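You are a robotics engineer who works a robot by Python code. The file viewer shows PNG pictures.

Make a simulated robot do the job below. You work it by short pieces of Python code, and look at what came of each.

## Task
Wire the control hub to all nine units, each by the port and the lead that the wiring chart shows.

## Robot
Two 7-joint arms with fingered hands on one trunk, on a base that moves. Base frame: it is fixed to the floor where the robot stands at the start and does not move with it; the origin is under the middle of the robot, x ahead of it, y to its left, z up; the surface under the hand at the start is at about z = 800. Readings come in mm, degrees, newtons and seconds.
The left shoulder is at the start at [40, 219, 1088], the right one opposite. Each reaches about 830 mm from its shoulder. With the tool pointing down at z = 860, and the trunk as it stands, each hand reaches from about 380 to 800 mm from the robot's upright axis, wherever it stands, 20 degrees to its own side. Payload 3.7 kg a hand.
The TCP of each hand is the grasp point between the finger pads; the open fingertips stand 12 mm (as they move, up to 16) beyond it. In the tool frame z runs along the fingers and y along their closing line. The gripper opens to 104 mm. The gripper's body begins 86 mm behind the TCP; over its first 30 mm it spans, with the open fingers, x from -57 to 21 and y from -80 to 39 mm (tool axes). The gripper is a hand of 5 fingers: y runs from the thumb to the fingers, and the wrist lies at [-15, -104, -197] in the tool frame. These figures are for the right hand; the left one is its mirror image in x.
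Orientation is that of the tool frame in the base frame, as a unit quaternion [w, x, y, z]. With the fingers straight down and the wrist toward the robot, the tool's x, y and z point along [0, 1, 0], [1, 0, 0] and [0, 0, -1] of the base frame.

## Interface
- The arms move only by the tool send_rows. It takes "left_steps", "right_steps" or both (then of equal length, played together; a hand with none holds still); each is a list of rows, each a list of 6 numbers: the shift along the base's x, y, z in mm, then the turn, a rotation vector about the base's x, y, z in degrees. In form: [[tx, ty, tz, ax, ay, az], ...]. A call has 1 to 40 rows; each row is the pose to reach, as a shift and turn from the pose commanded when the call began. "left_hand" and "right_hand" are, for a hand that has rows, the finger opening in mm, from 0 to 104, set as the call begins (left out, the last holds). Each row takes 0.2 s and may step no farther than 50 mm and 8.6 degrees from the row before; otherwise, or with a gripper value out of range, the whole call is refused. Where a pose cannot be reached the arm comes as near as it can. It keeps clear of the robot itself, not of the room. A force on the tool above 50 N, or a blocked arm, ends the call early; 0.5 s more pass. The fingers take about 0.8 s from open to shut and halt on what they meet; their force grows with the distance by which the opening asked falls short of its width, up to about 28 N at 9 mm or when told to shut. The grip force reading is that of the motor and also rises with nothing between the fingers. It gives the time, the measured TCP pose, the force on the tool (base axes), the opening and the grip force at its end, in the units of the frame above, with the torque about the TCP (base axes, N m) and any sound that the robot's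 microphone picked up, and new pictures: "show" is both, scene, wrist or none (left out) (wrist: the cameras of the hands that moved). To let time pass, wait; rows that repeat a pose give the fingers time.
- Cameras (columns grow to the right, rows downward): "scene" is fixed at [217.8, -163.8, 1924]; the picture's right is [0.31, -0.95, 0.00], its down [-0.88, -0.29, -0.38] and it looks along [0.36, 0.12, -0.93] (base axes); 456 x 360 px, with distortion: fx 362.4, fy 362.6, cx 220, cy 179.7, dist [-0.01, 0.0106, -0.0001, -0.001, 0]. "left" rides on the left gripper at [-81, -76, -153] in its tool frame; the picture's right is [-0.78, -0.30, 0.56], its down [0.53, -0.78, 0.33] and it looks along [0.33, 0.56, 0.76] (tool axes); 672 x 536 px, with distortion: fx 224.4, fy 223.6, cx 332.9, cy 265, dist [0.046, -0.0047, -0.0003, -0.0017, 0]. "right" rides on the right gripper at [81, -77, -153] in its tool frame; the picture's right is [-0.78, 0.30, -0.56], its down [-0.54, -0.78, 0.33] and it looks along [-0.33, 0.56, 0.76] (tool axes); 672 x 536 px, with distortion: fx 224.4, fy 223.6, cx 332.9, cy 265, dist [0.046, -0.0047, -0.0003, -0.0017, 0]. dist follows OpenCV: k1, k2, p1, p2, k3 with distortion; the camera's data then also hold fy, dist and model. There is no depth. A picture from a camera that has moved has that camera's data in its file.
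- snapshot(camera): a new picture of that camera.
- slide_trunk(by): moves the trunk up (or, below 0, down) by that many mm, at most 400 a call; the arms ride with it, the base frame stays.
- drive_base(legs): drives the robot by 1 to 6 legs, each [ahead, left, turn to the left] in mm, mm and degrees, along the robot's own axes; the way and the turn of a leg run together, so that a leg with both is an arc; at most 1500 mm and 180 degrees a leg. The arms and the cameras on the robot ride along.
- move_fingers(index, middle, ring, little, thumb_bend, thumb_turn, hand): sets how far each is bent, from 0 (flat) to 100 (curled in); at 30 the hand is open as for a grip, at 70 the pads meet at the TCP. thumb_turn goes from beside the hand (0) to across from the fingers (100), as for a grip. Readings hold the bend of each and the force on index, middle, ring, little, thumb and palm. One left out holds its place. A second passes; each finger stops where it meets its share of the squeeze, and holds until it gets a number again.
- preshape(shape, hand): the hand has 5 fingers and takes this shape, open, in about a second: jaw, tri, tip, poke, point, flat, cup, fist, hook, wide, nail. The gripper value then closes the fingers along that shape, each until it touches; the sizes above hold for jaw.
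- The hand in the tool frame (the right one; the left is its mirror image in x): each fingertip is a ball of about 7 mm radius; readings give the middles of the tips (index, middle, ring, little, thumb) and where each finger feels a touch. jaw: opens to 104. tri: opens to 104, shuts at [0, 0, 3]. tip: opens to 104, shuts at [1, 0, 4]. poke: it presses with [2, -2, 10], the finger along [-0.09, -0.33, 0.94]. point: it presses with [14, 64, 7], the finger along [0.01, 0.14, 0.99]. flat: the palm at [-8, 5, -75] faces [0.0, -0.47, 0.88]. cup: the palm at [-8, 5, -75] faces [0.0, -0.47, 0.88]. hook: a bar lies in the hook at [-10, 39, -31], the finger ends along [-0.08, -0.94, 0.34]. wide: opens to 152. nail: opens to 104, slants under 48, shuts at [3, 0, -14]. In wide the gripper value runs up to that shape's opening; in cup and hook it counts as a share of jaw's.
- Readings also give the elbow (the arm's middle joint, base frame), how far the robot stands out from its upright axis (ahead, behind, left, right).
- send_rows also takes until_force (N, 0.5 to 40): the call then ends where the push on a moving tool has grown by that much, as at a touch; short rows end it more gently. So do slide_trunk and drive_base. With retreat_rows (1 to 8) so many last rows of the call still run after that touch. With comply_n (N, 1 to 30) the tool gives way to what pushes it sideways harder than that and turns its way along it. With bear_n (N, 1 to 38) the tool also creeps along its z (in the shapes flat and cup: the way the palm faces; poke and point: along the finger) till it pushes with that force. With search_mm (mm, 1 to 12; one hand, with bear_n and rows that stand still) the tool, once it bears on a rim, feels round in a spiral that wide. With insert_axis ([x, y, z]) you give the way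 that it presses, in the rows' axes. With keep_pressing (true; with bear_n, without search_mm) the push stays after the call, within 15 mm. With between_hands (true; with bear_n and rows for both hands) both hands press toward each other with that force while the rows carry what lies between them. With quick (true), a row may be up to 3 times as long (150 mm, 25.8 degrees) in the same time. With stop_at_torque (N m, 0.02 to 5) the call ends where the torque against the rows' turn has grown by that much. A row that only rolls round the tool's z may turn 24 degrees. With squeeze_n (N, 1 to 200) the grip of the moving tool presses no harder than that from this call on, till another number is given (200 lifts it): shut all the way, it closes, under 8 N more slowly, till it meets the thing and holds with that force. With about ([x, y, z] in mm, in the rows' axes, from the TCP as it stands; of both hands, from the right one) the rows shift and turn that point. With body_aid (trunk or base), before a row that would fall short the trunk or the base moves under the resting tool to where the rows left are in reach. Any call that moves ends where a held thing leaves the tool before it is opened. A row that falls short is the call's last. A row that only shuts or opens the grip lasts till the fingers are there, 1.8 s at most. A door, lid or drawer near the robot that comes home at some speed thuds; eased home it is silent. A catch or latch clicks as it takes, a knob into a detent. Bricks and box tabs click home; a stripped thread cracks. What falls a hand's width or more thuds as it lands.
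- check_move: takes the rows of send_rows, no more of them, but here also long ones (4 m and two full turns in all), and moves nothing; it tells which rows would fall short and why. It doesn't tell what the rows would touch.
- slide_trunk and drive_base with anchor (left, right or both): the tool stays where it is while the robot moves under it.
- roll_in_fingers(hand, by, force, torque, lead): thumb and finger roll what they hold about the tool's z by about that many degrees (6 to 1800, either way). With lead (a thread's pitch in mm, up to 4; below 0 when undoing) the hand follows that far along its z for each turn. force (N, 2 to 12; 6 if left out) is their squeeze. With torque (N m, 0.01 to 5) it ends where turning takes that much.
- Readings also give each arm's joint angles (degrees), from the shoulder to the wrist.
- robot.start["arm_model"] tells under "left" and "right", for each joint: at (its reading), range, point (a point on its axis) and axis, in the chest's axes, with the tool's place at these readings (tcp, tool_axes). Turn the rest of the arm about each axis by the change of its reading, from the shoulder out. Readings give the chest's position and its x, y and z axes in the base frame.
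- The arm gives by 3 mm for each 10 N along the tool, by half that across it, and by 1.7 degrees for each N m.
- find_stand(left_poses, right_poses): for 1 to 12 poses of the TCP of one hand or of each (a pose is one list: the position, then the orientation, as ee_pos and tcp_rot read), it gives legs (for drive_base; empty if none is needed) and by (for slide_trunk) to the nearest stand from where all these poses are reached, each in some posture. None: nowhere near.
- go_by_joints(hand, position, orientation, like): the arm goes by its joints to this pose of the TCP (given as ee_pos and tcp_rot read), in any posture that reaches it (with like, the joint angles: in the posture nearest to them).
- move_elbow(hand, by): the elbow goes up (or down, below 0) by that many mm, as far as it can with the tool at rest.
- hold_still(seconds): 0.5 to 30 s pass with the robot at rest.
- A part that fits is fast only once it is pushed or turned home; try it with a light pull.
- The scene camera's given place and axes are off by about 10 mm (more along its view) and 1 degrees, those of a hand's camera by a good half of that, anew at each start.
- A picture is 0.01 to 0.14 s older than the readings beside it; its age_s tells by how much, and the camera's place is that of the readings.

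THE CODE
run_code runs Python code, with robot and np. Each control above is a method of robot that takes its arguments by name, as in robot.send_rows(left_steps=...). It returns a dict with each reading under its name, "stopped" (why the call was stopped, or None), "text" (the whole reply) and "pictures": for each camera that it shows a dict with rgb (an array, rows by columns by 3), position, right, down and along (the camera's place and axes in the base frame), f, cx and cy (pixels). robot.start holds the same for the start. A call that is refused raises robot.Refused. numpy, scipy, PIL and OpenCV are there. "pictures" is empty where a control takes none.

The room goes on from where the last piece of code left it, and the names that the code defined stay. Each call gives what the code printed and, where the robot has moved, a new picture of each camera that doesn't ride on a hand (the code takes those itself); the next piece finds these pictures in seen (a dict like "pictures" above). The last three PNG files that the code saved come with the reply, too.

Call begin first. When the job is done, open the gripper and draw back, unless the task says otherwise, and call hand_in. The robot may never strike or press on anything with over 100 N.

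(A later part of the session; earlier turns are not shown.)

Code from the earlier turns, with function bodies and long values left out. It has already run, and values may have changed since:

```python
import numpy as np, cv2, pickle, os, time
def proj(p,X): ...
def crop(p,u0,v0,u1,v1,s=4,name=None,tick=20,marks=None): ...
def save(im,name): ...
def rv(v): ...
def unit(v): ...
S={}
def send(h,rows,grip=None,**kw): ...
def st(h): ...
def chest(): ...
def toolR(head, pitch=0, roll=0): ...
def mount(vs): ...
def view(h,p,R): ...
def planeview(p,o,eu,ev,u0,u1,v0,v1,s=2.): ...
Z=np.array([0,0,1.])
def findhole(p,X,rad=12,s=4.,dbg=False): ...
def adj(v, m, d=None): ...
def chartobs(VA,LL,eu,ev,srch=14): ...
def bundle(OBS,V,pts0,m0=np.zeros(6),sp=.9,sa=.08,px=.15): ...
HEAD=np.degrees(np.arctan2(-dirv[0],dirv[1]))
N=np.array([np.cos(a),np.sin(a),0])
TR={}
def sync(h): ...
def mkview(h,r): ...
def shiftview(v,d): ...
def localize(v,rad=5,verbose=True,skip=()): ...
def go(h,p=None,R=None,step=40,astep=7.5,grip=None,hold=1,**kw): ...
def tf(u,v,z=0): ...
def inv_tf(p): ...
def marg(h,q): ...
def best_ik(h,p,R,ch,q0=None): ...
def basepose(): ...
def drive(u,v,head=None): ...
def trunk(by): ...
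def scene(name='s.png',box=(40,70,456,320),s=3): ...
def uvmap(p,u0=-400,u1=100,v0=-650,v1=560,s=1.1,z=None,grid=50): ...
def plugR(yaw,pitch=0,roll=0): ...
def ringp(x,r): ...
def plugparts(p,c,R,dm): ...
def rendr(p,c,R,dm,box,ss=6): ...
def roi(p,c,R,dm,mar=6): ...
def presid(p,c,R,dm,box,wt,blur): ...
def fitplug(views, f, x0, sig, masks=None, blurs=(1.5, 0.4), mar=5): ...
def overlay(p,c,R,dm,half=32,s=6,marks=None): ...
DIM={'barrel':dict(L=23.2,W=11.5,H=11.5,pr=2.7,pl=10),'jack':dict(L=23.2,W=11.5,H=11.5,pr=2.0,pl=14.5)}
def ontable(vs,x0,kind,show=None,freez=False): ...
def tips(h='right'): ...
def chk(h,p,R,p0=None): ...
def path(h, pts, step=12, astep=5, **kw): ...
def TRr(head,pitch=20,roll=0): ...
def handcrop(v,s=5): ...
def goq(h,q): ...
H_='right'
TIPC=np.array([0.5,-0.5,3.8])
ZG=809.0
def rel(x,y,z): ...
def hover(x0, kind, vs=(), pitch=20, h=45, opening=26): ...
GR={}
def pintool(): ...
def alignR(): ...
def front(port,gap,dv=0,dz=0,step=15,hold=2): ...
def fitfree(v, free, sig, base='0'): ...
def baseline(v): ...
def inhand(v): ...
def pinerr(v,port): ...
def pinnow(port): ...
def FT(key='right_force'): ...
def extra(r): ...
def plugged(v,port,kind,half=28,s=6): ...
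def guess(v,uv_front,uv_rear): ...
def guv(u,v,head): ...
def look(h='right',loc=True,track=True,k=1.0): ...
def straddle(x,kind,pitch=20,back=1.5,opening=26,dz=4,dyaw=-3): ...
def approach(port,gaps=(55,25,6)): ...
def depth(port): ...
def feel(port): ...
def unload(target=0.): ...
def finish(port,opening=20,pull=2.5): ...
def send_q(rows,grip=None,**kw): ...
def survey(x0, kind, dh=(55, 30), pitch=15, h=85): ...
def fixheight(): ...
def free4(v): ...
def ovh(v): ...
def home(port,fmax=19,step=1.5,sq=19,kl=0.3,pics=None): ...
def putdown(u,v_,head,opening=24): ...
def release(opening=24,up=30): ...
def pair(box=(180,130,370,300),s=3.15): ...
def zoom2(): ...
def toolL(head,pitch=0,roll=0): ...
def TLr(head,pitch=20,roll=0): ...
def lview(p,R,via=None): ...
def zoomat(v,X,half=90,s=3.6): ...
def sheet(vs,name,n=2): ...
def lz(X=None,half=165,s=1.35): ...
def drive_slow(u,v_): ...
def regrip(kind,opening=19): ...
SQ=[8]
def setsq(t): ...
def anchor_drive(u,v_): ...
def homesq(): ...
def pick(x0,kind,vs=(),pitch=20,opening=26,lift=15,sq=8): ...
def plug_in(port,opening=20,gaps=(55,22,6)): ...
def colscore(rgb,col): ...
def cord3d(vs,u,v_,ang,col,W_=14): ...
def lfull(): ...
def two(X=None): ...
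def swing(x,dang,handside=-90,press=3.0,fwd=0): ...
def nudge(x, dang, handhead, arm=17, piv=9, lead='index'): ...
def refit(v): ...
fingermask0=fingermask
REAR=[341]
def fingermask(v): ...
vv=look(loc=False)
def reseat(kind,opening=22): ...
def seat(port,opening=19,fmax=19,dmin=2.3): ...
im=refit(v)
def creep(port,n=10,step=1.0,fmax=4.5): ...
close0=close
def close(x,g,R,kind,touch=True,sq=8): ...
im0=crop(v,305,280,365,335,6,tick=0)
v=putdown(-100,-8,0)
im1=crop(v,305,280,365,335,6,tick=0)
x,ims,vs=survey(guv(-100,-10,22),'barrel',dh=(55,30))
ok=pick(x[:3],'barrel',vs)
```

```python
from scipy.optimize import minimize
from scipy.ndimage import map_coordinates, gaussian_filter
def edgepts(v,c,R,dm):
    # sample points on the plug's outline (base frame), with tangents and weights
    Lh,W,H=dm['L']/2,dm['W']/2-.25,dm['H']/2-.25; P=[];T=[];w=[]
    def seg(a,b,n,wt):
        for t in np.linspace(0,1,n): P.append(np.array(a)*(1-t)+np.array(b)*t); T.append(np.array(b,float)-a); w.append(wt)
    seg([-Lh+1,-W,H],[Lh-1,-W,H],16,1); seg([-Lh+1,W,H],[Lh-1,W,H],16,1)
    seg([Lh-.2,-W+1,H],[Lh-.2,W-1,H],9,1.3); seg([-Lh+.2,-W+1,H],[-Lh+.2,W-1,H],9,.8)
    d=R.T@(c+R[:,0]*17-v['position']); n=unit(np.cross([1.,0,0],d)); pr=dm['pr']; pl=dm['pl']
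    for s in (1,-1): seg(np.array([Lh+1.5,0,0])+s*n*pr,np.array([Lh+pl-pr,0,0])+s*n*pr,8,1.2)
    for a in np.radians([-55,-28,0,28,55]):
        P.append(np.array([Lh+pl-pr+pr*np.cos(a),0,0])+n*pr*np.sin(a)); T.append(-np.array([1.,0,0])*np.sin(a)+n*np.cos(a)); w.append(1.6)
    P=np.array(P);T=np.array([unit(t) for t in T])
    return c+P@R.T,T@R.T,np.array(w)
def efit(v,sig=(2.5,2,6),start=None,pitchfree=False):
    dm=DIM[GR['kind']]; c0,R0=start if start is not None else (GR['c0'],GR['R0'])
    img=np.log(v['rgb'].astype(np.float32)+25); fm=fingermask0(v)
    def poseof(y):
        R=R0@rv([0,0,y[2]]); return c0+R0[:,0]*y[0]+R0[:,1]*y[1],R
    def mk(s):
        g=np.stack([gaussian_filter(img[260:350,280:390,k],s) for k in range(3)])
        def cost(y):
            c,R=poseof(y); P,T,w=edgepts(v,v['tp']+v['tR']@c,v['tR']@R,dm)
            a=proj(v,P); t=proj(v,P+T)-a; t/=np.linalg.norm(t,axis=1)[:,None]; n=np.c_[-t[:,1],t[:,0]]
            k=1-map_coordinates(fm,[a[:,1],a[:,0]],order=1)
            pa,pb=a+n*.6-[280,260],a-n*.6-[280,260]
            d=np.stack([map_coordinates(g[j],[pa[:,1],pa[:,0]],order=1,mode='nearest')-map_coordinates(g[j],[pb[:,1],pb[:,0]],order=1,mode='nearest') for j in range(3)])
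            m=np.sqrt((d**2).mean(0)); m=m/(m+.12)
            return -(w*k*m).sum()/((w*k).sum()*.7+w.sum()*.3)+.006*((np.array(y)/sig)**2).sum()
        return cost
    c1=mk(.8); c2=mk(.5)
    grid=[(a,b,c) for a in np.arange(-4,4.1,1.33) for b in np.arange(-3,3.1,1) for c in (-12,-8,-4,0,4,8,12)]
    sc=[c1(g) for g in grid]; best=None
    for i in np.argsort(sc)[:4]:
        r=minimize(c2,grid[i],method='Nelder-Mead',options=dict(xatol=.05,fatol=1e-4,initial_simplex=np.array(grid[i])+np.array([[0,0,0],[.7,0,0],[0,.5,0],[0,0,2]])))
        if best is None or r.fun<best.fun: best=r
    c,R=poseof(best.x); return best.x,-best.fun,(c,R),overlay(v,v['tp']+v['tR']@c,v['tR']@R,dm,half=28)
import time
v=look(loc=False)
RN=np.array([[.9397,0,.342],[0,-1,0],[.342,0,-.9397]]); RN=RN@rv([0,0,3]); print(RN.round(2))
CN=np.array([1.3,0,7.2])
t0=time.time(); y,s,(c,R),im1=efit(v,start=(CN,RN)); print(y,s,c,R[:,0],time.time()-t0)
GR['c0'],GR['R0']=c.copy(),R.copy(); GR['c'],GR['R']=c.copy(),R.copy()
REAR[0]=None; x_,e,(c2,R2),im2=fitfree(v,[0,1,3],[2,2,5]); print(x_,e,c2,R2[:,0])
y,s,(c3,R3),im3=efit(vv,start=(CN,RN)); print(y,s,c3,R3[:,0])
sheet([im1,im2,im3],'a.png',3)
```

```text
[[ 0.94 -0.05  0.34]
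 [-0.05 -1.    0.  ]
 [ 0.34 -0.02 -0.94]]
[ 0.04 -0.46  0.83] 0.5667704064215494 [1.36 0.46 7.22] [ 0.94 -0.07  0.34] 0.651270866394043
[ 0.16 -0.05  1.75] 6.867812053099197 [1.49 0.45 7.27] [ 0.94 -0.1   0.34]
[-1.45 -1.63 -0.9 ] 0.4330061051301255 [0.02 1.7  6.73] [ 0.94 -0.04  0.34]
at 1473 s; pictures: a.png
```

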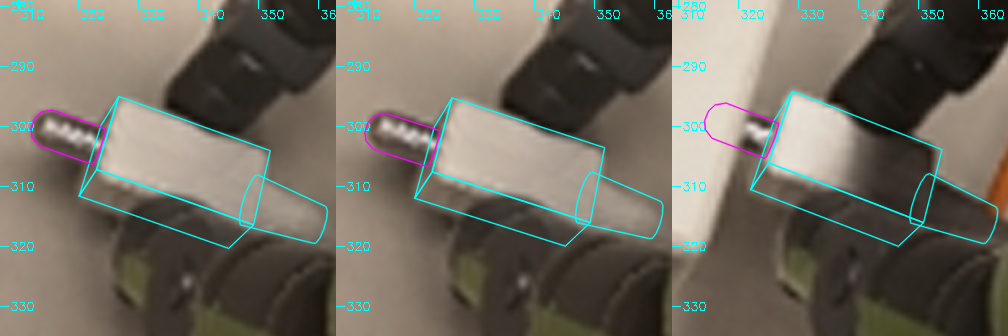

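```python
def refit(v):
    y,s,(c,R),im=efit(v,sig=(2,1.6,5)); GR['c'],GR['R']=c,R; print('  refit',y,round(s,2)); return im
baseline0=baseline
def baseline(v):
    y,s,(c,R),im=efit(v,start=(CN,RN)); GR['c0'],GR['R0']=c.copy(),R.copy(); GR['c'],GR['R']=c.copy(),R.copy(); GR['vb']=v
    ti,tt=tips(); GR['piv']=(ti+tt)/2
    print('  baseline',y,round(s,2),'c',c,'tips',ti,tt); return im
GR['vb']=v
path(H_,[(tf(-103,-10,835),TRr(40,20)),(tf(-95,-3,842),TRr(0,20))],step=6,astep=4)
setsq(8)
ims=approach('h5',(55,22,6)); print('axis',GR['R'][:,0],tips())
sheet(ims,'a.png',4)
```

```text
squeeze asked 8 got 6.7 6.8
  refit [ 0.07 -0.16  0.26] 0.64
  gap 55 pin [-57.37   0.41   0.39] F [ 0.49 -0.43  0.06]
  refit [ 0.04  0.27 -1.36] 0.63
  gap 22 pin [-21.98  -0.01   0.54] F [ 0.54 -0.05 -0.47]
  gap 6 pin [-7.07 -0.41  0.41] F [ 0.18 -0.51 -0.43]
axis [ 0.94 -0.04  0.34] (array([ 1.9, 10.9,  4.3]), array([  1.3, -12.2,   2. ]))
at 1480 s; pictures: scene, a.png
```

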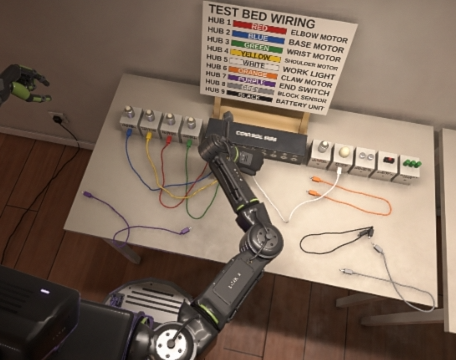

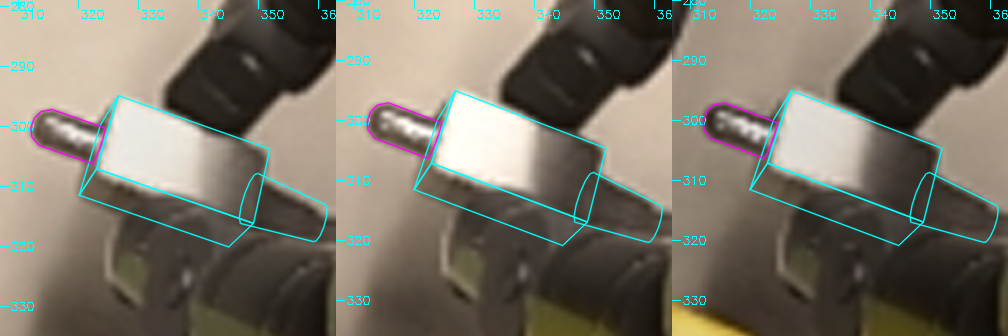

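```python
va=seat('h5',19,fmax=17)
```

```text
stopped: stopped in row 8 (right hand): the force on the tool changed by as much as was asked; the commanded pose now lies on the row's line, as far along as the tool got
  felt [ 3.58 -0.3  -1.46] [-3.28 -0.53 -0.3 ] []
  depth [ 3.58 -0.3  -1.46]
  home 3.4:3.6(-0.7,-0.2|-0.2) 4.2:5.6(-1.0,0.0|-0.5) 6.7:7.2(-0.9,0.4|-1.1) 5.7:9.4(-3.1,1.3|-1.1) 9.8:8.8(-2.3,0.2|-1.1)['heard: snap'] 10.6:8.9(-2.3,0.6|-1.1) 11.7:11.4(-1.5,0.3|-1.1) | lat [-0.92 -0.88]
  unloaded [0.44 0.54 0.12] [ 9.14 -0.73 -1.1 ]
  pull [ 1.93 -0.62  0.37] [ 8.56 -0.49 -1.54]
  open 21.5 [0.0, 0.1, 0.0, 0.0, 0.1, 0.0] [-0.25  0.25  0.23] []
at 1506 s; pictures: scene, a.png
```

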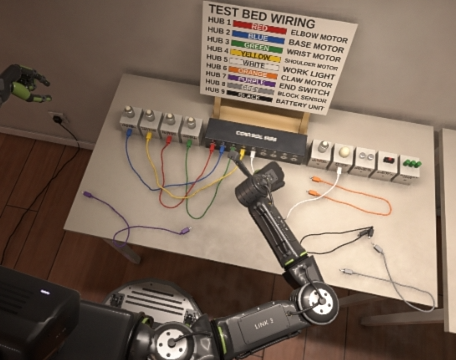

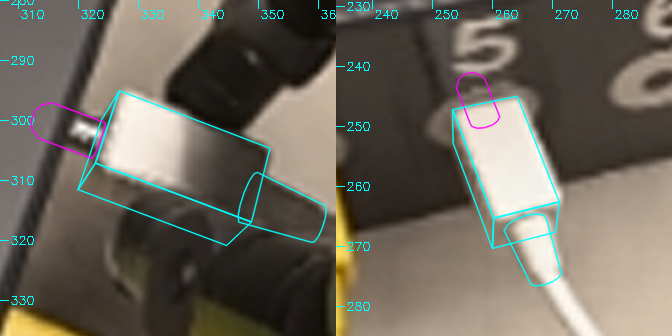

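```python
go(H_,tf(-150,-30,950),TRr(50,18),grip=26)
drive(-655,150); v=look()
go(H_,tf(-135,-240,930),TRr(75,15)); v=look()
sheet([uvmap(v,-260,20,-520,60,2,806,50)],'a.png',1); save(v['rgb'],'b.png'); st('right')
```

```text
base [-658.75  148.69] 6.2
right t 1510.5 pos [667.7, -337.2, 930.5] q [-0.085, 0.751, 0.647, 0.099] F [0.2, -1.2, 0.3] w 28.0 gf 0.1 ff [0.0, 0.0, 0.0, 0.1, 0.0, 0.0] J [70.6, 75.6, -68.1, 101.1, 70.8, -56.9, 48.0]
at 1510 s; pictures: scene, a.png, b.png
```

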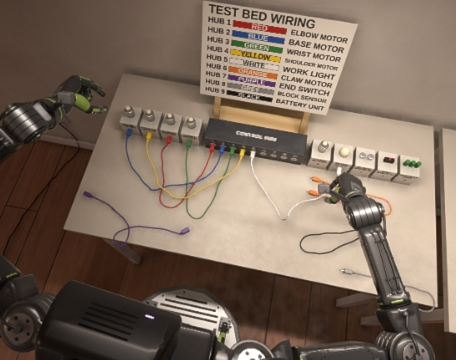

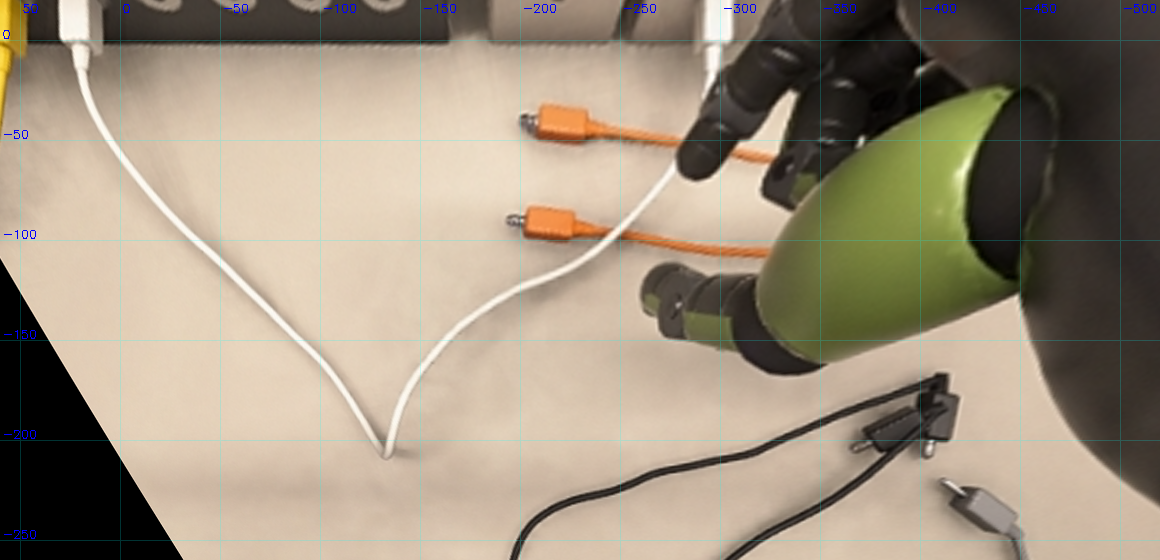

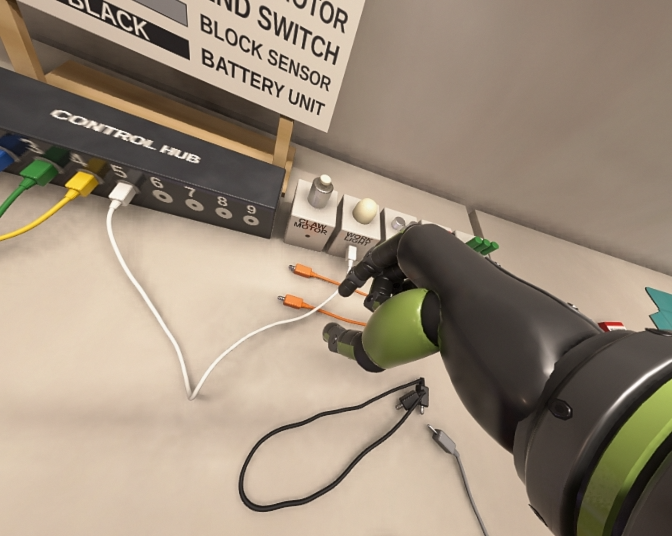

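```python
vs=[v]
for hd in (45,20):
    go(H_,tf(-125,-235,895),TRr(hd,15),grip=22); vs.append(look())
x,ims=ontable(vs,guv(-91,-214,86),'barrel'); print(inv_tf([x[0],x[1],806]),x[2]-HEAD)
cord3d(vs,-116,-215,115,'white') if 0 else None
sheet(ims+[uvmap(p,-160,-20,-300,-160,2.4,806,20) for p in vs],'a.png',3)
```

```text
plug [ 707.84 -306.82   89.66  805.86] err 6.6
[ -92.16 -214.06  806.  ] 83.13718032393717
at 1513 s; pictures: scene, a.png
```

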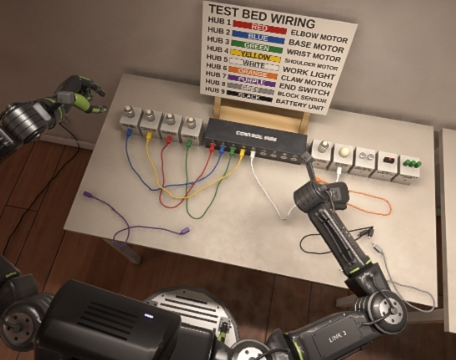

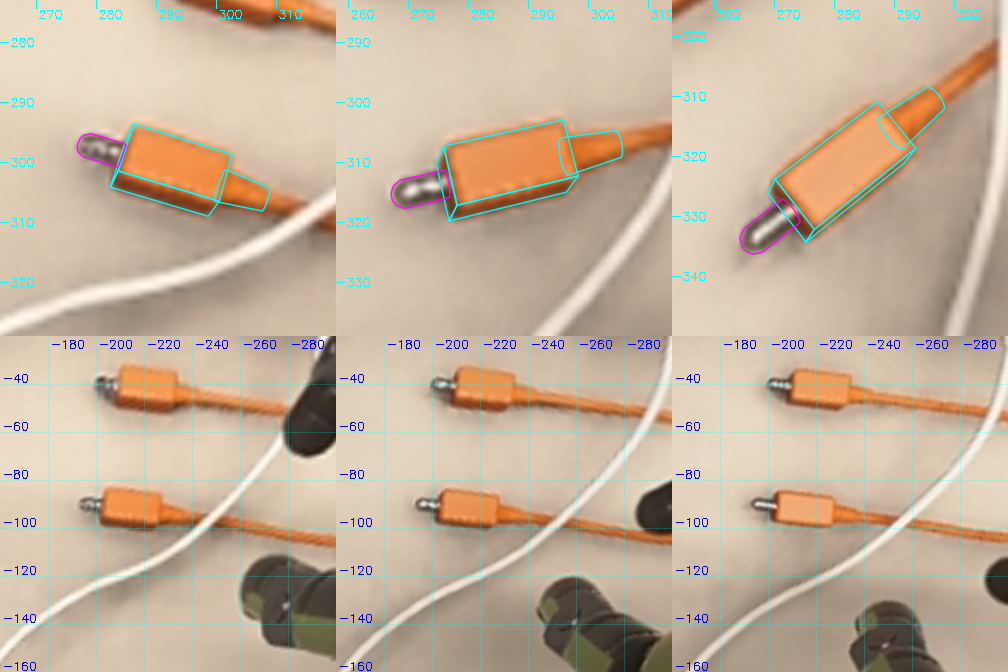

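```python
R=toolR(x[2]-3,20); g=np.array([x[0],x[1],ZG]); p=g-R@TIPC
ft=np.array(S['right_fingertips']); print(ft)
for t in list(ft)+[[6,65,-45],[-11,65,-45],[-28,60,-50],[-50,55,-60],[-58,40,-40]]:
    print(t,inv_tf(p+R@np.array(t,float)).round(0))
print(best_ik('right',p,R,chest(),S['right_joint angles'] if 'right_joint angles' in S else None) if 0 else '')
```

```text
[[ -0.7  17.7   3.7]
 [ -7.6  -4.  -47.2]
 [-24.9  -7.5 -55.5]
 [-36.   -7.7 -62. ]
 [  0.3 -19.5   2.5]]
[-0.7 17.7  3.7] [ -74. -218.  809.]
[ -7.6  -4.  -47.2] [-100. -238.  854.]
[-24.9  -7.5 -55.5] [-107. -256.  856.]
[-36.   -7.7 -62. ] [-109. -269.  858.]
[  0.3 -19.5   2.5] [-111. -211.  810.]
[6, 65, -45] [ -30. -237.  857.]
[-11, 65, -45] [ -32. -252.  851.]
[-28, 60, -50] [ -40. -269.  850.]
[-50, 55, -60] [ -49. -292.  852.]
[-58, 40, -40] [ -64. -290.  830.]
at 1513 s; pictures: none, as the robot has not moved
```

```python
ok=pick(x[:3],'barrel',vs,opening=22,lift=8); print(ok); v=look(); save(v['rgb'],'b.png')
```

```text
plug [ 707.86 -306.58   89.69  805.91] err 8.3
  straddle: plug moved by [-0.01 -0.31] err 7.2 hand off [-0.12  0.01  0.07] ff [0.1, 0.0, 0.0, 0.1, 0.0, 0.1]
  touch z 809.1 ff [0.0, 0.0, 0.1, 0.0, 0.9, 0.0]
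  closed w 8.6 ff [7.7, 0.0, 0.0, 0.0, 7.8, 0.0] plug [ 708.8  -306.99   91.2 ] in tool [-0.37 -0.49  7.5 ] [ 0.94 -0.08  0.34] err 9.0 tips (array([ 0.4, 11.2,  4.8]), array([ -0.2, -11.8,   2.6]))
  squeeze asked 8 got 7.7 7.8
  height fix 0.8
  squeeze asked 8 got 7.6 7.7
  baseline [-1.05  0.7   1.37] 0.55 c [ 0.28 -0.65  6.83] tips [ 0.4 11.2  4.8] [ -0.2 -11.8   2.6]
True
at 1524 s; pictures: scene, p.png, b.png
```

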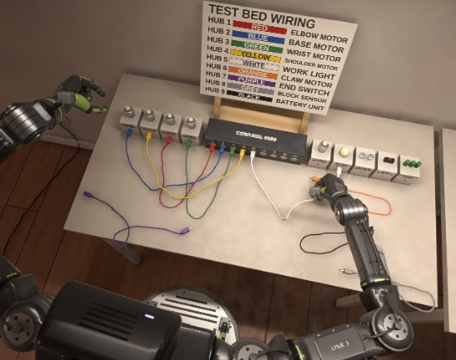

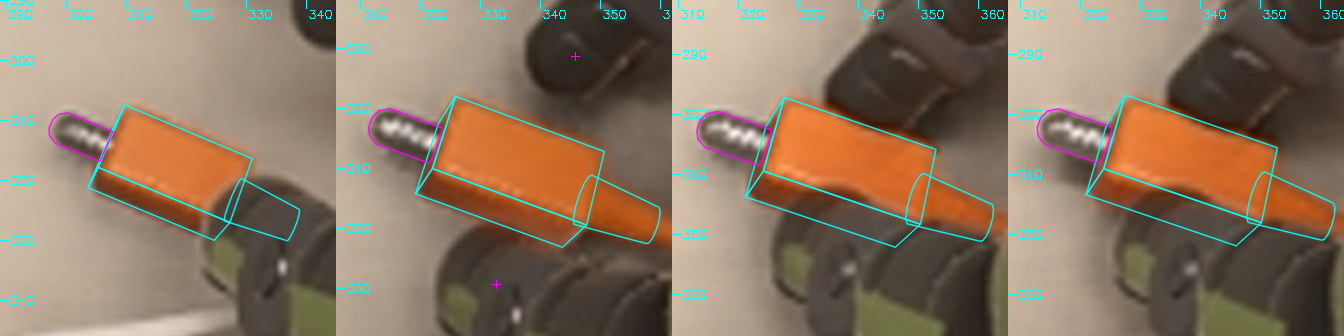

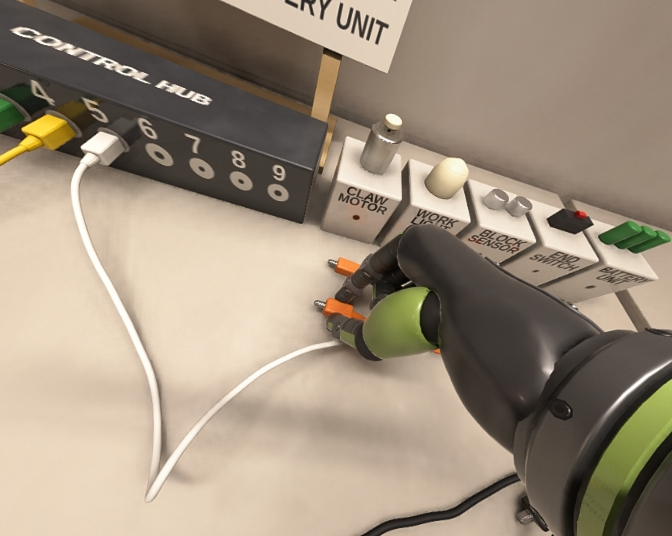

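```python
path(H_,[(tf(-90,-150,822),TRr(80,20)),(tf(-105,-80,838),TRr(72,20)),(tf(-125,-25,848),TRr(55,20))],step=9,astep=4)
v=look(); im=refit(v)
path(H_,[(tf(-125,-35,848),TRr(20,20)),(tf(-95,-36,846),TRr(0,20))],step=8,astep=4)
setsq(8)
ims=approach('h6',(50,22,6)); print('axis',GR['R'][:,0],tips())
sheet([im]+ims,'a.png',4)
```

```text
refit [-0.34 -0.52  2.04] 0.62
  squeeze asked 8 got 7.8 7.7
  refit [-0.16 -1.24  2.3 ] 0.64
  gap 50 pin [-51.53  -0.5   -1.2 ] F [-0.06 -0.31 -0.25]
  refit [ 0.54 -1.06  1.42] 0.65
  gap 22 pin [-22.    -1.53  -0.54] F [ 0.32 -0.04 -0.54]
  gap 6 pin [-6.23  0.39  0.8 ] F [ 0.04 -0.37  0.04]
axis [ 0.93 -0.1   0.34] (array([ 0.4, 11.2,  4.8]), array([  0.4, -11.8,   2.6]))
at 1537 s; pictures: scene, a.png
```

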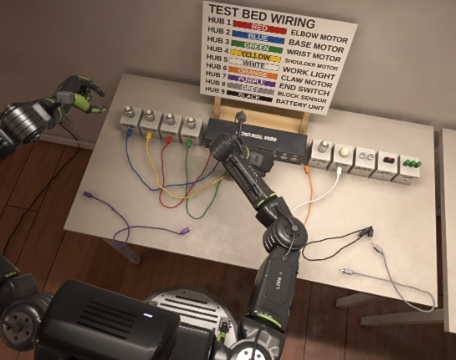

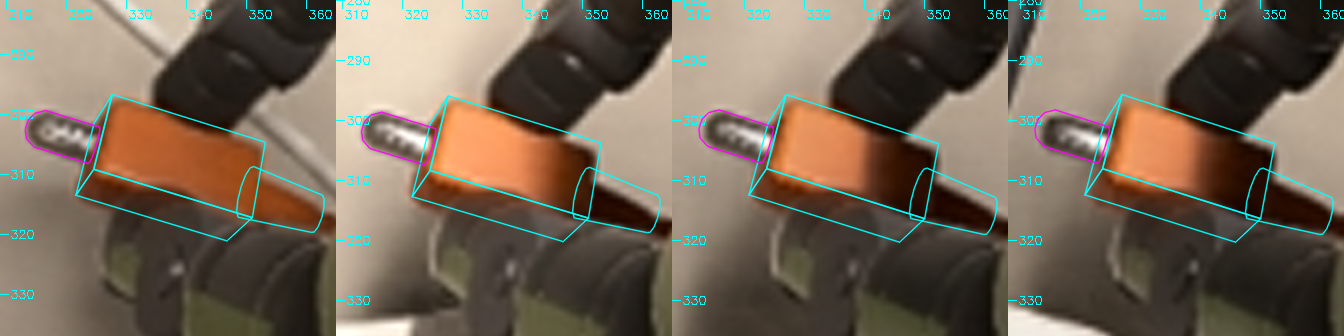

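```python
va=seat('h6',19,fmax=17)
```

```text
stopped: stopped in row 9 (right hand): the force on the tool changed by as much as was asked; the commanded pose now lies on the row's line, as far along as the tool got
  felt [ 3.65 -0.07 -0.11] [-2.66 -0.4   1.  ] []
  depth [ 3.65 -0.07 -0.11]
  home 3.6:4.0(-0.8,0.5|-3.5) 5.8:5.4(-1.6,0.6|-3.0) 6.6:7.4(-1.8,1.2|-3.0) 6.7:9.6(-2.0,1.0|-1.4) 8.3:9.8(-2.4,1.5|-1.4) 9.7:8.5(-2.7,1.6|-0.2)['heard: snap'] 9.7:8.8(-2.4,-0.2|-0.2) 12.2:11.4(-2.9,0.1|-0.9) | lat [1.23 0.  ]
  unloaded [ 0.17  0.52 -0.55] [10.48 -0.71  0.41]
  pull [1.8  0.35 0.11] [10.11 -0.93 -0.26]
  open 19.0 [0.1, 0.0, 0.0, 0.1, 0.5, 0.0] [-0.51 -0.44  0.31] []
at 1560 s; pictures: scene, a.png
```

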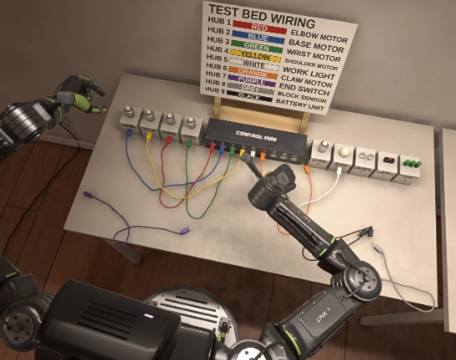

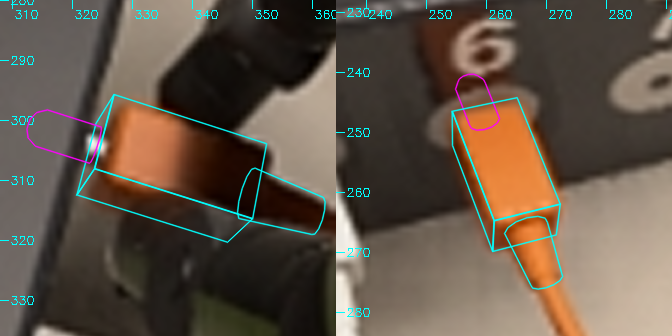

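```python
vs=[]
go(H_,tf(-110,-140,910),TRr(55,18),grip=24); vs.append(look())
go(H_,tf(-105,-185,895),TRr(45,15)); vs.append(look())
sheet([uvmap(p,-300,20,-330,20,2,806,50) for p in vs],'a.png',2); save(vs[-1]['rgb'],'b.png')
```

```text
at 1562 s; pictures: scene, a.png, b.png
```

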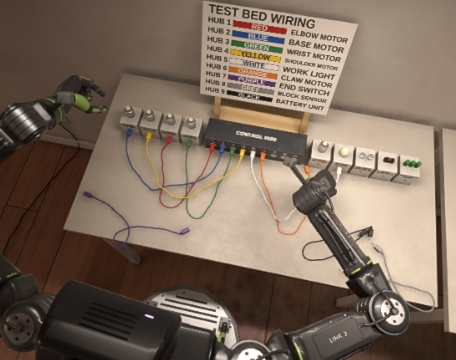

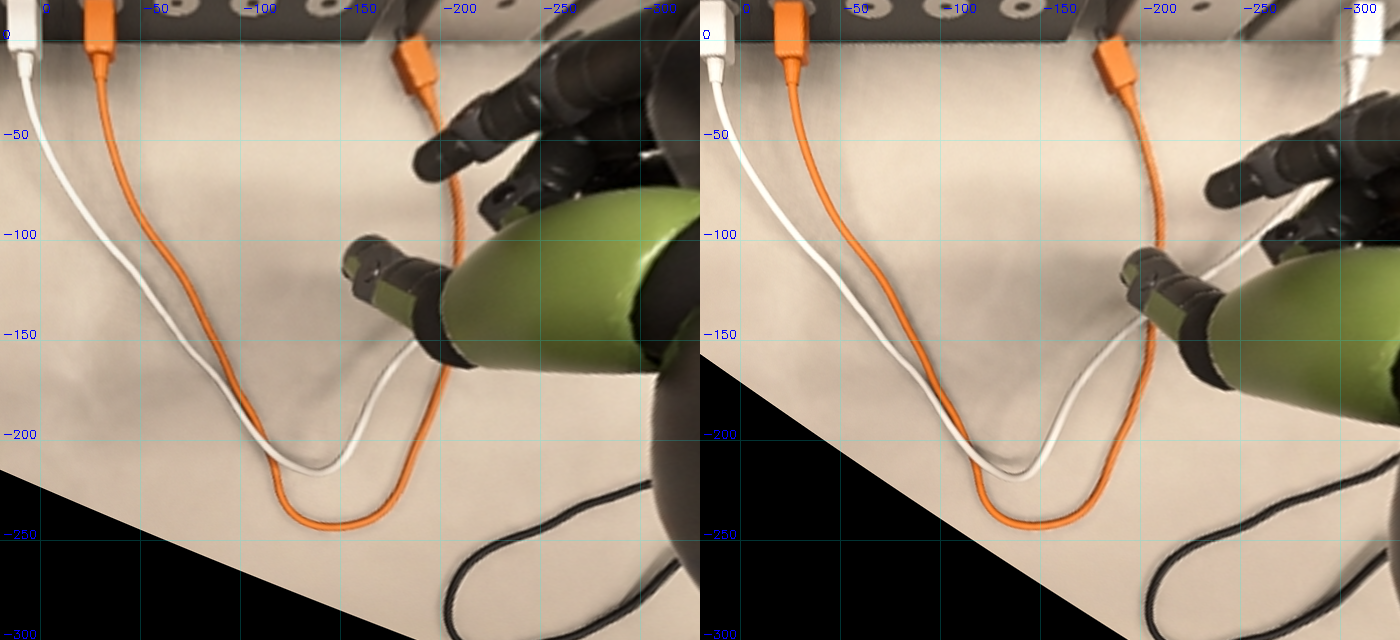

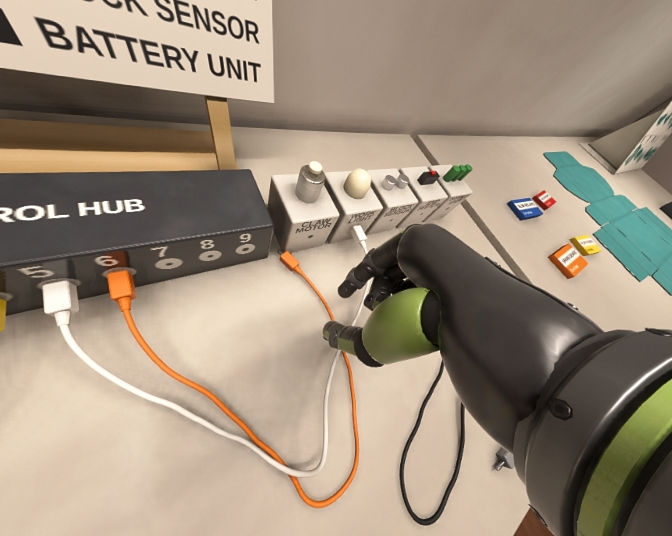

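```python
x,ims=ontable(vs,guv(-13,-187,18),'barrel'); print(inv_tf([x[0],x[1],806]),x[2]-HEAD)
ax=plugR(x[2])[:,0]; g=np.array([x[0],x[1],ZG])-ax*8; print(inv_tf(g))
R=TRr(7,24)
go(H_,g+Z*45-N*25-R@TIPC,R,grip=22,step=15,hold=2); v=look()
go(H_,g+Z*14-N*4-R@TIPC,R,step=6,hold=2); v=look(k=.6)
def tipmarks(v): 
    ti,tt=tips(); return [inv_tf(v['tp']+v['tR']@t).round(1) for t in (ti,tt)]
print(tipmarks(v)); sheet(ims+[handcrop(v,5)],'a.png',3)
```

```text
plug [ 783.42 -271.06   29.65  805.84] err 9.1
[ -13.01 -187.13  806.  ] 23.125233207012037
[ -20.37 -190.27  809.  ]
[array([ -23.8, -207.9,  823.1]), array([ -28.3, -171.6,  823.1])]
at 1566 s; pictures: scene, a.png
```

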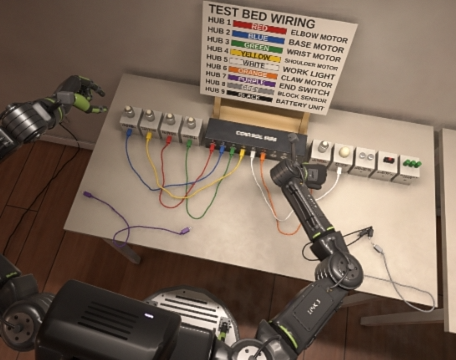

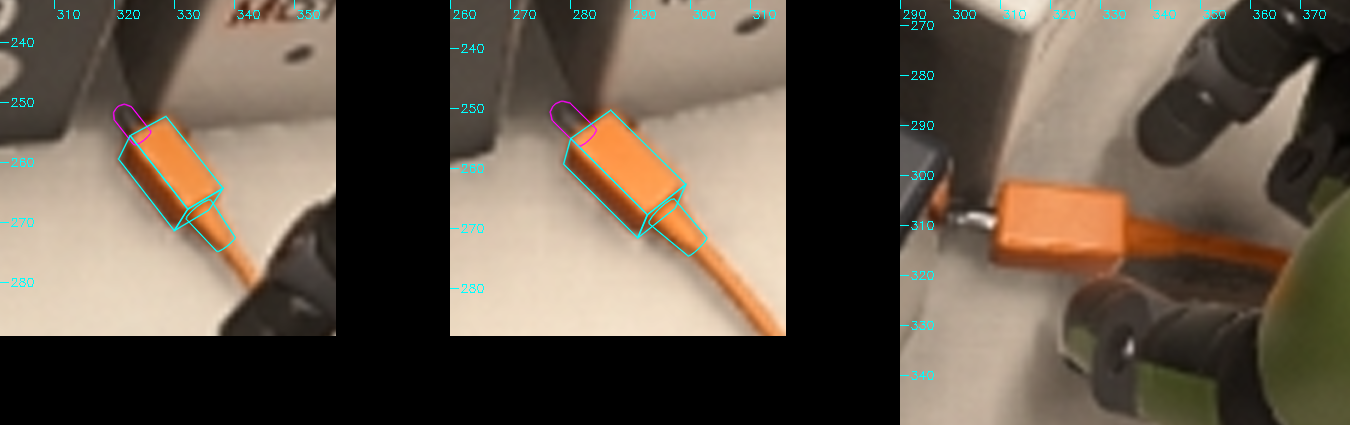

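```python
g2=g+ax*3
go(H_,g2+Z*14-R@TIPC,R,step=3,hold=1); go(H_,g2+Z*3-R@TIPC,R,step=3,hold=1)
r=send_q([[0,0,-i*.8,0,0,0] for i in range(1,13)],until_force=2.0); v=look(); print(tipmarks(v))
send(H_,[[0,0,.5,0,0,0]]); SQ[0]=6; send(H_,[[0]*6]*8,0,squeeze_n=6); v=look(); ims=[handcrop(v,4)]; print(S['right_width'],S['right_finger forces'])
if S['right_finger forces'][0]>1.5:
    path(H_,[(tf(-35,-194,813)-R@TIPC,R),(tf(-60,-200,815)-R@TIPC,R),(tf(-80,-205,813)-TRr(5,20)@TIPC,TRr(5,20))],step=5)
    v=look(); ims.append(handcrop(v,4))
    r=send_q([[0,0,-i*.8,0,0,0] for i in range(1,13)],until_force=2.0)
    release(24,45)
go(H_,tf(-125,-215,895),TRr(45,15)); v=look(); vs=[v]
sheet(ims+[uvmap(v,-200,20,-330,-80,2,806,50)],'a.png',3)
```

```text
[array([ -15.3, -208.1,  808. ]), array([ -19.7, -171.3,  809.3])]
8.9 [3.0, 0.0, 0.1, 0.1, 4.1, 0.0]
at 1583 s; pictures: scene, a.png
```

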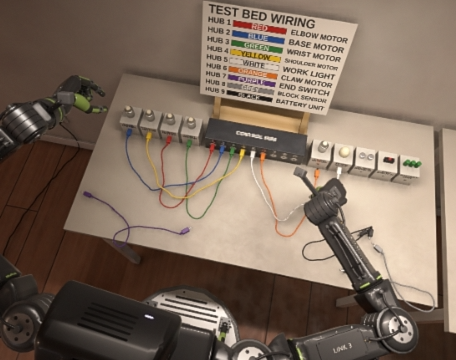

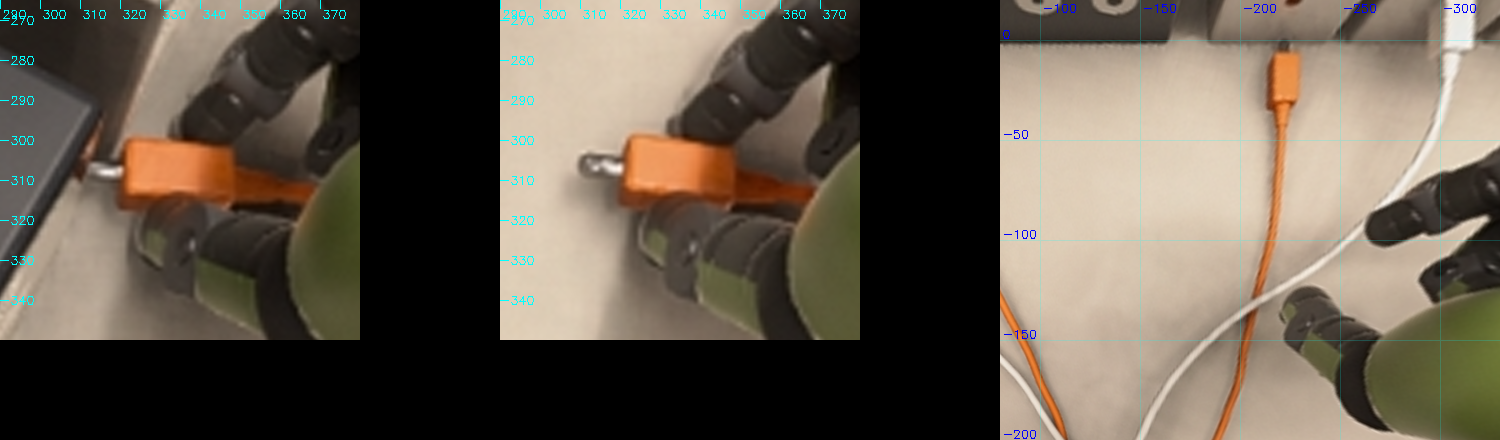

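```python
go(H_,tf(-85,-215,880),TRr(25,18)); vs.append(look())
x,ims=ontable(vs,guv(-21,-221,-3),'barrel'); print(inv_tf([x[0],x[1],806]),x[2]-HEAD); sheet(ims,'a.png',2)
ok=pick(x[:3],'barrel',vs,opening=22,lift=1); print(ok)
```

```text
plug [ 779.34 -305.77    5.32  806.11] err 6.8
[ -21.01 -221.14  806.  ] -1.2075318978081517
  plug [ 780.48 -306.53    4.53  804.65] err 10.6
  straddle: plug moved by [-1.07  1.23] err 12.0 hand off [-0.76  0.83  0.13] ff [0.0, 0.0, 0.1, 0.1, 0.0, 0.0]
  touch z 809.9 ff [0.0, 0.1, 0.1, 0.0, 0.5, 0.0]
  closed w 8.2 ff [3.6, 0.0, 0.1, 0.0, 3.6, 0.1] plug [ 779.53 -306.62    7.05] in tool [ 2.04 -1.19  7.25] [ 0.94 -0.09  0.34] err 15.9 tips (array([ 0.5, 10.9,  5.1]), array([ -0.3, -13.8,   3. ]))
  squeeze asked 17.77777777777778 got 7.6 7.7
  height fix -0.3
  squeeze asked 17.77777777777778 got 7.6 7.7
  baseline [-1.98  0.75  5.9 ] 0.4 c [-0.59 -0.64  6.51] tips [ 0.6 10.6  3.9] [ -0.2 -12.7   2.5]
True
at 1595 s; pictures: scene, a.png, p.png
```

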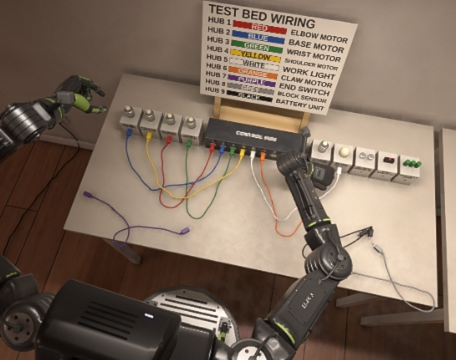

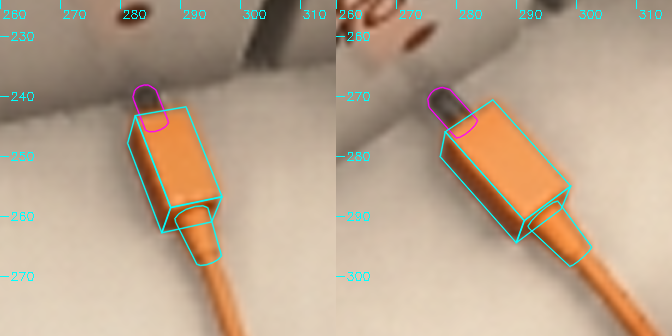

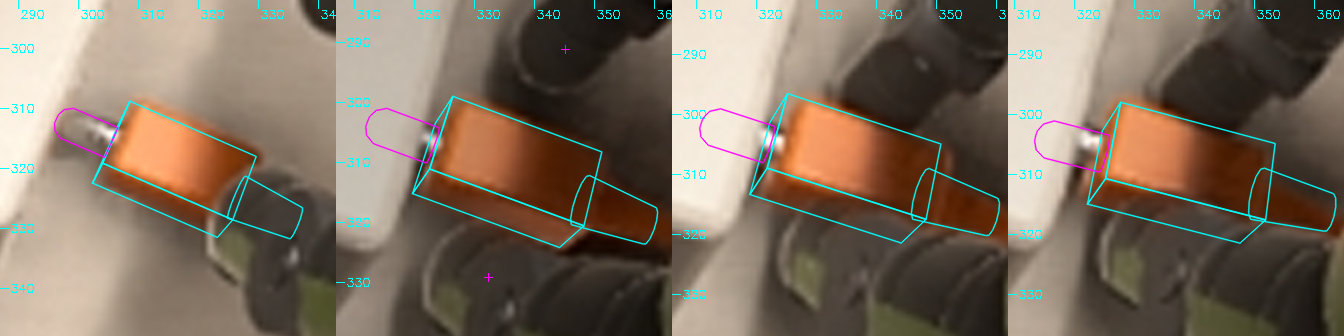

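```python
go(H_,TR[H_][0]-N*25+Z*4,None,step=5,hold=1); v=look(); im=baseline(v)
go(H_,TR[H_][0]-N*10+Z*15,None,step=5,hold=0)
setsq(8)
ims=approach('claw',(35,18,6)); print('axis',GR['R'][:,0],tips())
sheet([im]+ims,'a.png',4)
```

```text
baseline [-0.69  0.58  2.67] 0.57 c [ 0.62 -0.55  6.95] tips [ 0.6 10.6  3.9] [ -0.2 -12.7   2.5]
  squeeze asked 17.77777777777778 got 8.0 8.0
  refit [ 0.2  -0.4  -1.35] 0.62
  gap 35 pin [-36.21  -0.82  -0.33] F [-0.24  0.11 -0.11]
  refit [ 0.16 -0.43 -1.29] 0.62
  gap 18 pin [-17.19  -0.75  -0.46] F [ 0.13 -0.25 -0.47]
  gap 6 pin [-5.36  0.52  0.18] F [ 0.12  0.02 -0.2 ]
axis [ 0.94 -0.08  0.34] (array([ 0.6, 10.6,  3.9]), array([  0.9, -12.3,   2.9]))
at 1601 s; pictures: scene, a.png
```

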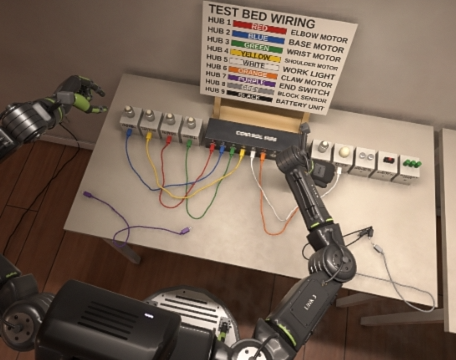

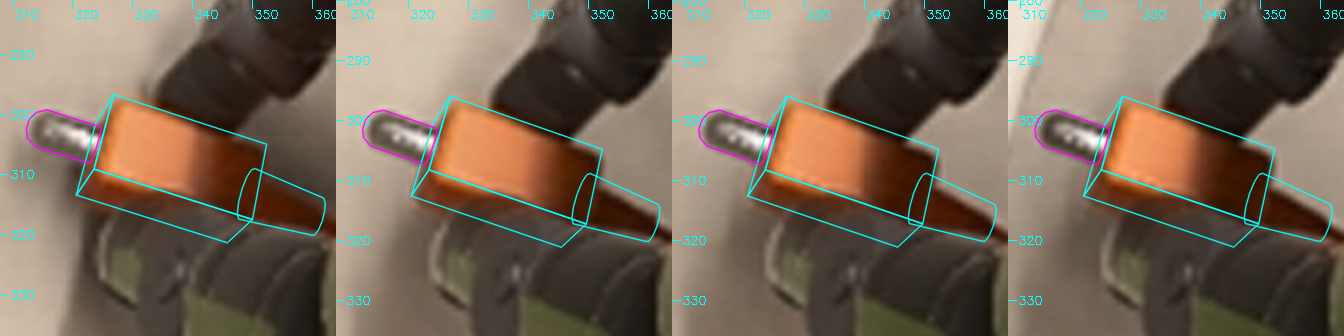

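```python
va=seat('claw',22,fmax=17)
```

```text
stopped: stopped in row 9 (right hand): the force on the tool changed by as much as was asked; the commanded pose now lies on the row's line, as far along as the tool got
  felt [ 4.2  -2.46  0.21] [-3.27 -0.43  0.1 ] []
  depth [ 4.2  -2.46  0.21]
  home 4.2:3.1(0.3,0.0|-0.6) 4.2:5.4(-1.0,0.6|-0.6) 5.2:6.5(-1.0,0.1|-0.6) 5.8:9.1(-1.6,0.6|1.0) 6.4:10.7(-2.1,0.8|0.3) 7.4:11.2(-2.4,0.8|0.3) 10.0:10.3(-3.6,0.1|0.3)['heard: snap'] 12.1:12.7(-2.5,-1.3|-0.7) | lat [0.22 0.31]
  unloaded [-0.36 -0.63 -0.42] [ 8.44  0.22 -1.27]
  pull [3.19 0.04 0.08] [ 8.36 -0.18 -1.34]
  open 23.2 [0.1, 0.1, 0.0, 0.1, 0.1, 0.0] [-0.32 -0.23 -0.07] []
at 1629 s; pictures: scene, a.png
```

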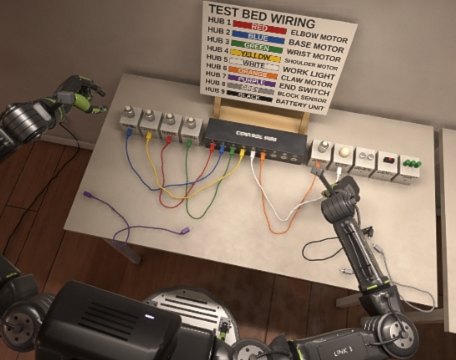

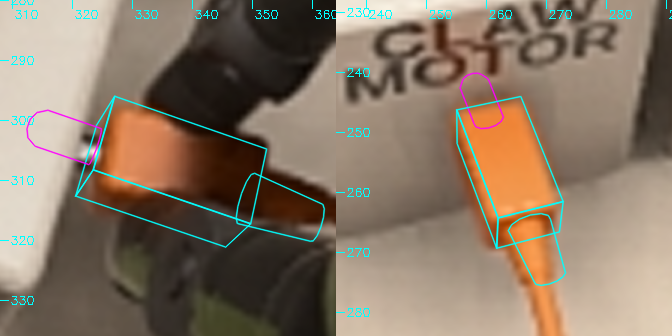

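```python
go(H_,tf(-170,-130,980),TRr(60,18),grip=26)
drive(-660,-240); v=look(); vs=[]
for hd,(uu,vv_) in ((90,(-200,-430)),(130,(-165,-425)),(170,(-150,-400))):
    go(H_,tf(uu,vv_,890),TRr(hd,12)); vs.append(look())
st('right')
sheet([uvmap(p,-270,-130,-470,-310,3.8,806,20) for p in vs],'a.png',3); save(vs[0]['rgb'],'b.png')
```

```text
base [-661.01 -238.06] 6.0
right t 1639.7 pos [669.9, -496.6, 891.2] q [-0.105, 0.03, 0.994, 0.003] F [0.0, 0.3, -0.5] w 25.6 gf 0.1 ff [0.0, 0.0, 0.0, 0.0, 0.0, 0.1] J [72.0, 39.2, -67.0, 73.7, 108.6, -80.2, -46.7]
at 1640 s; pictures: scene, a.png, b.png
```

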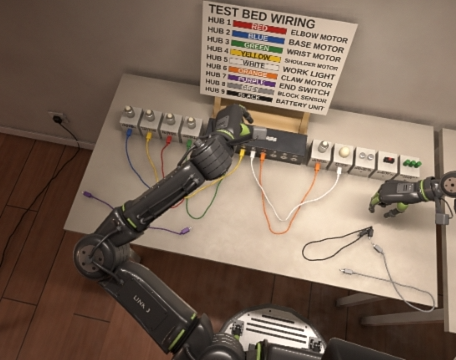

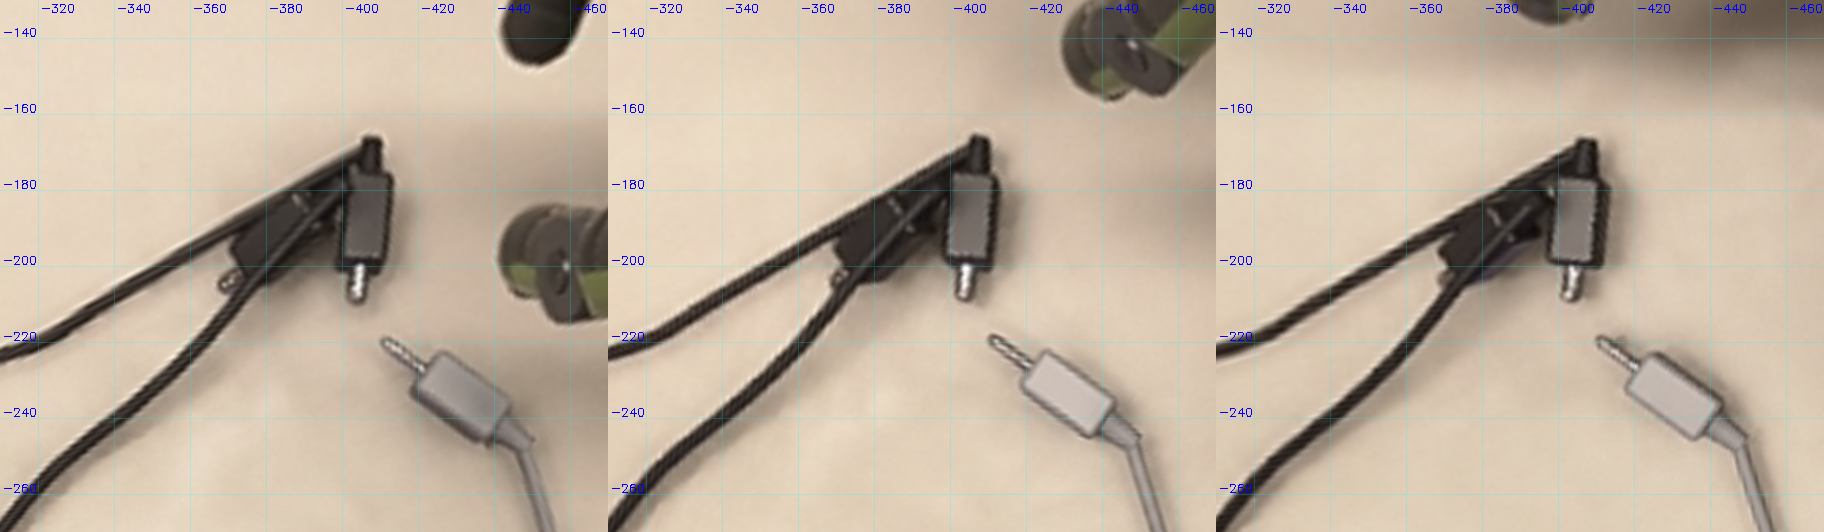

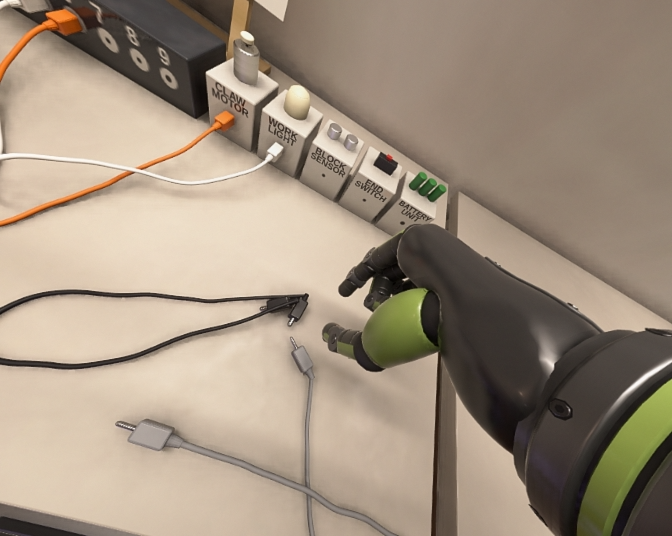

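```python
x,ims=ontable(vs,guv(-188,-406,174),'barrel'); print(inv_tf([x[0],x[1],806]),x[2]-HEAD)
R=TRr(170,18)
g0=tf(-205,-410,ZG)
go(H_,g0+Z*45-R@TIPC,R,grip=26,step=15,hold=2); v=look()
go(H_,g0+Z*16-R@TIPC,R,step=6,hold=2); v=look(k=.6); print(tipmarks(v)); st('right')
sheet(ims+[handcrop(v,5)],'a.png',4)
```

```text
plug [ 633.14 -504.75  173.74  806.55] err 12.5
[-188.87 -402.22  806.  ] 167.21028019623864
[array([-200.5, -391.8,  825.8]), array([-206.7, -432.4,  827. ])]
right t 1643.2 pos [620.0, -517.2, 830.3] q [-0.157, 0.028, 0.987, 0.003] F [0.6, -0.2, -0.4] w 25.6 gf 0.0 ff [0.1, 0.0, 0.1, 0.0, 0.0, 0.0] J [62.6, 44.4, -67.0, 80.2, 109.6, -77.5, -47.3]
at 1643 s; pictures: scene, a.png
```

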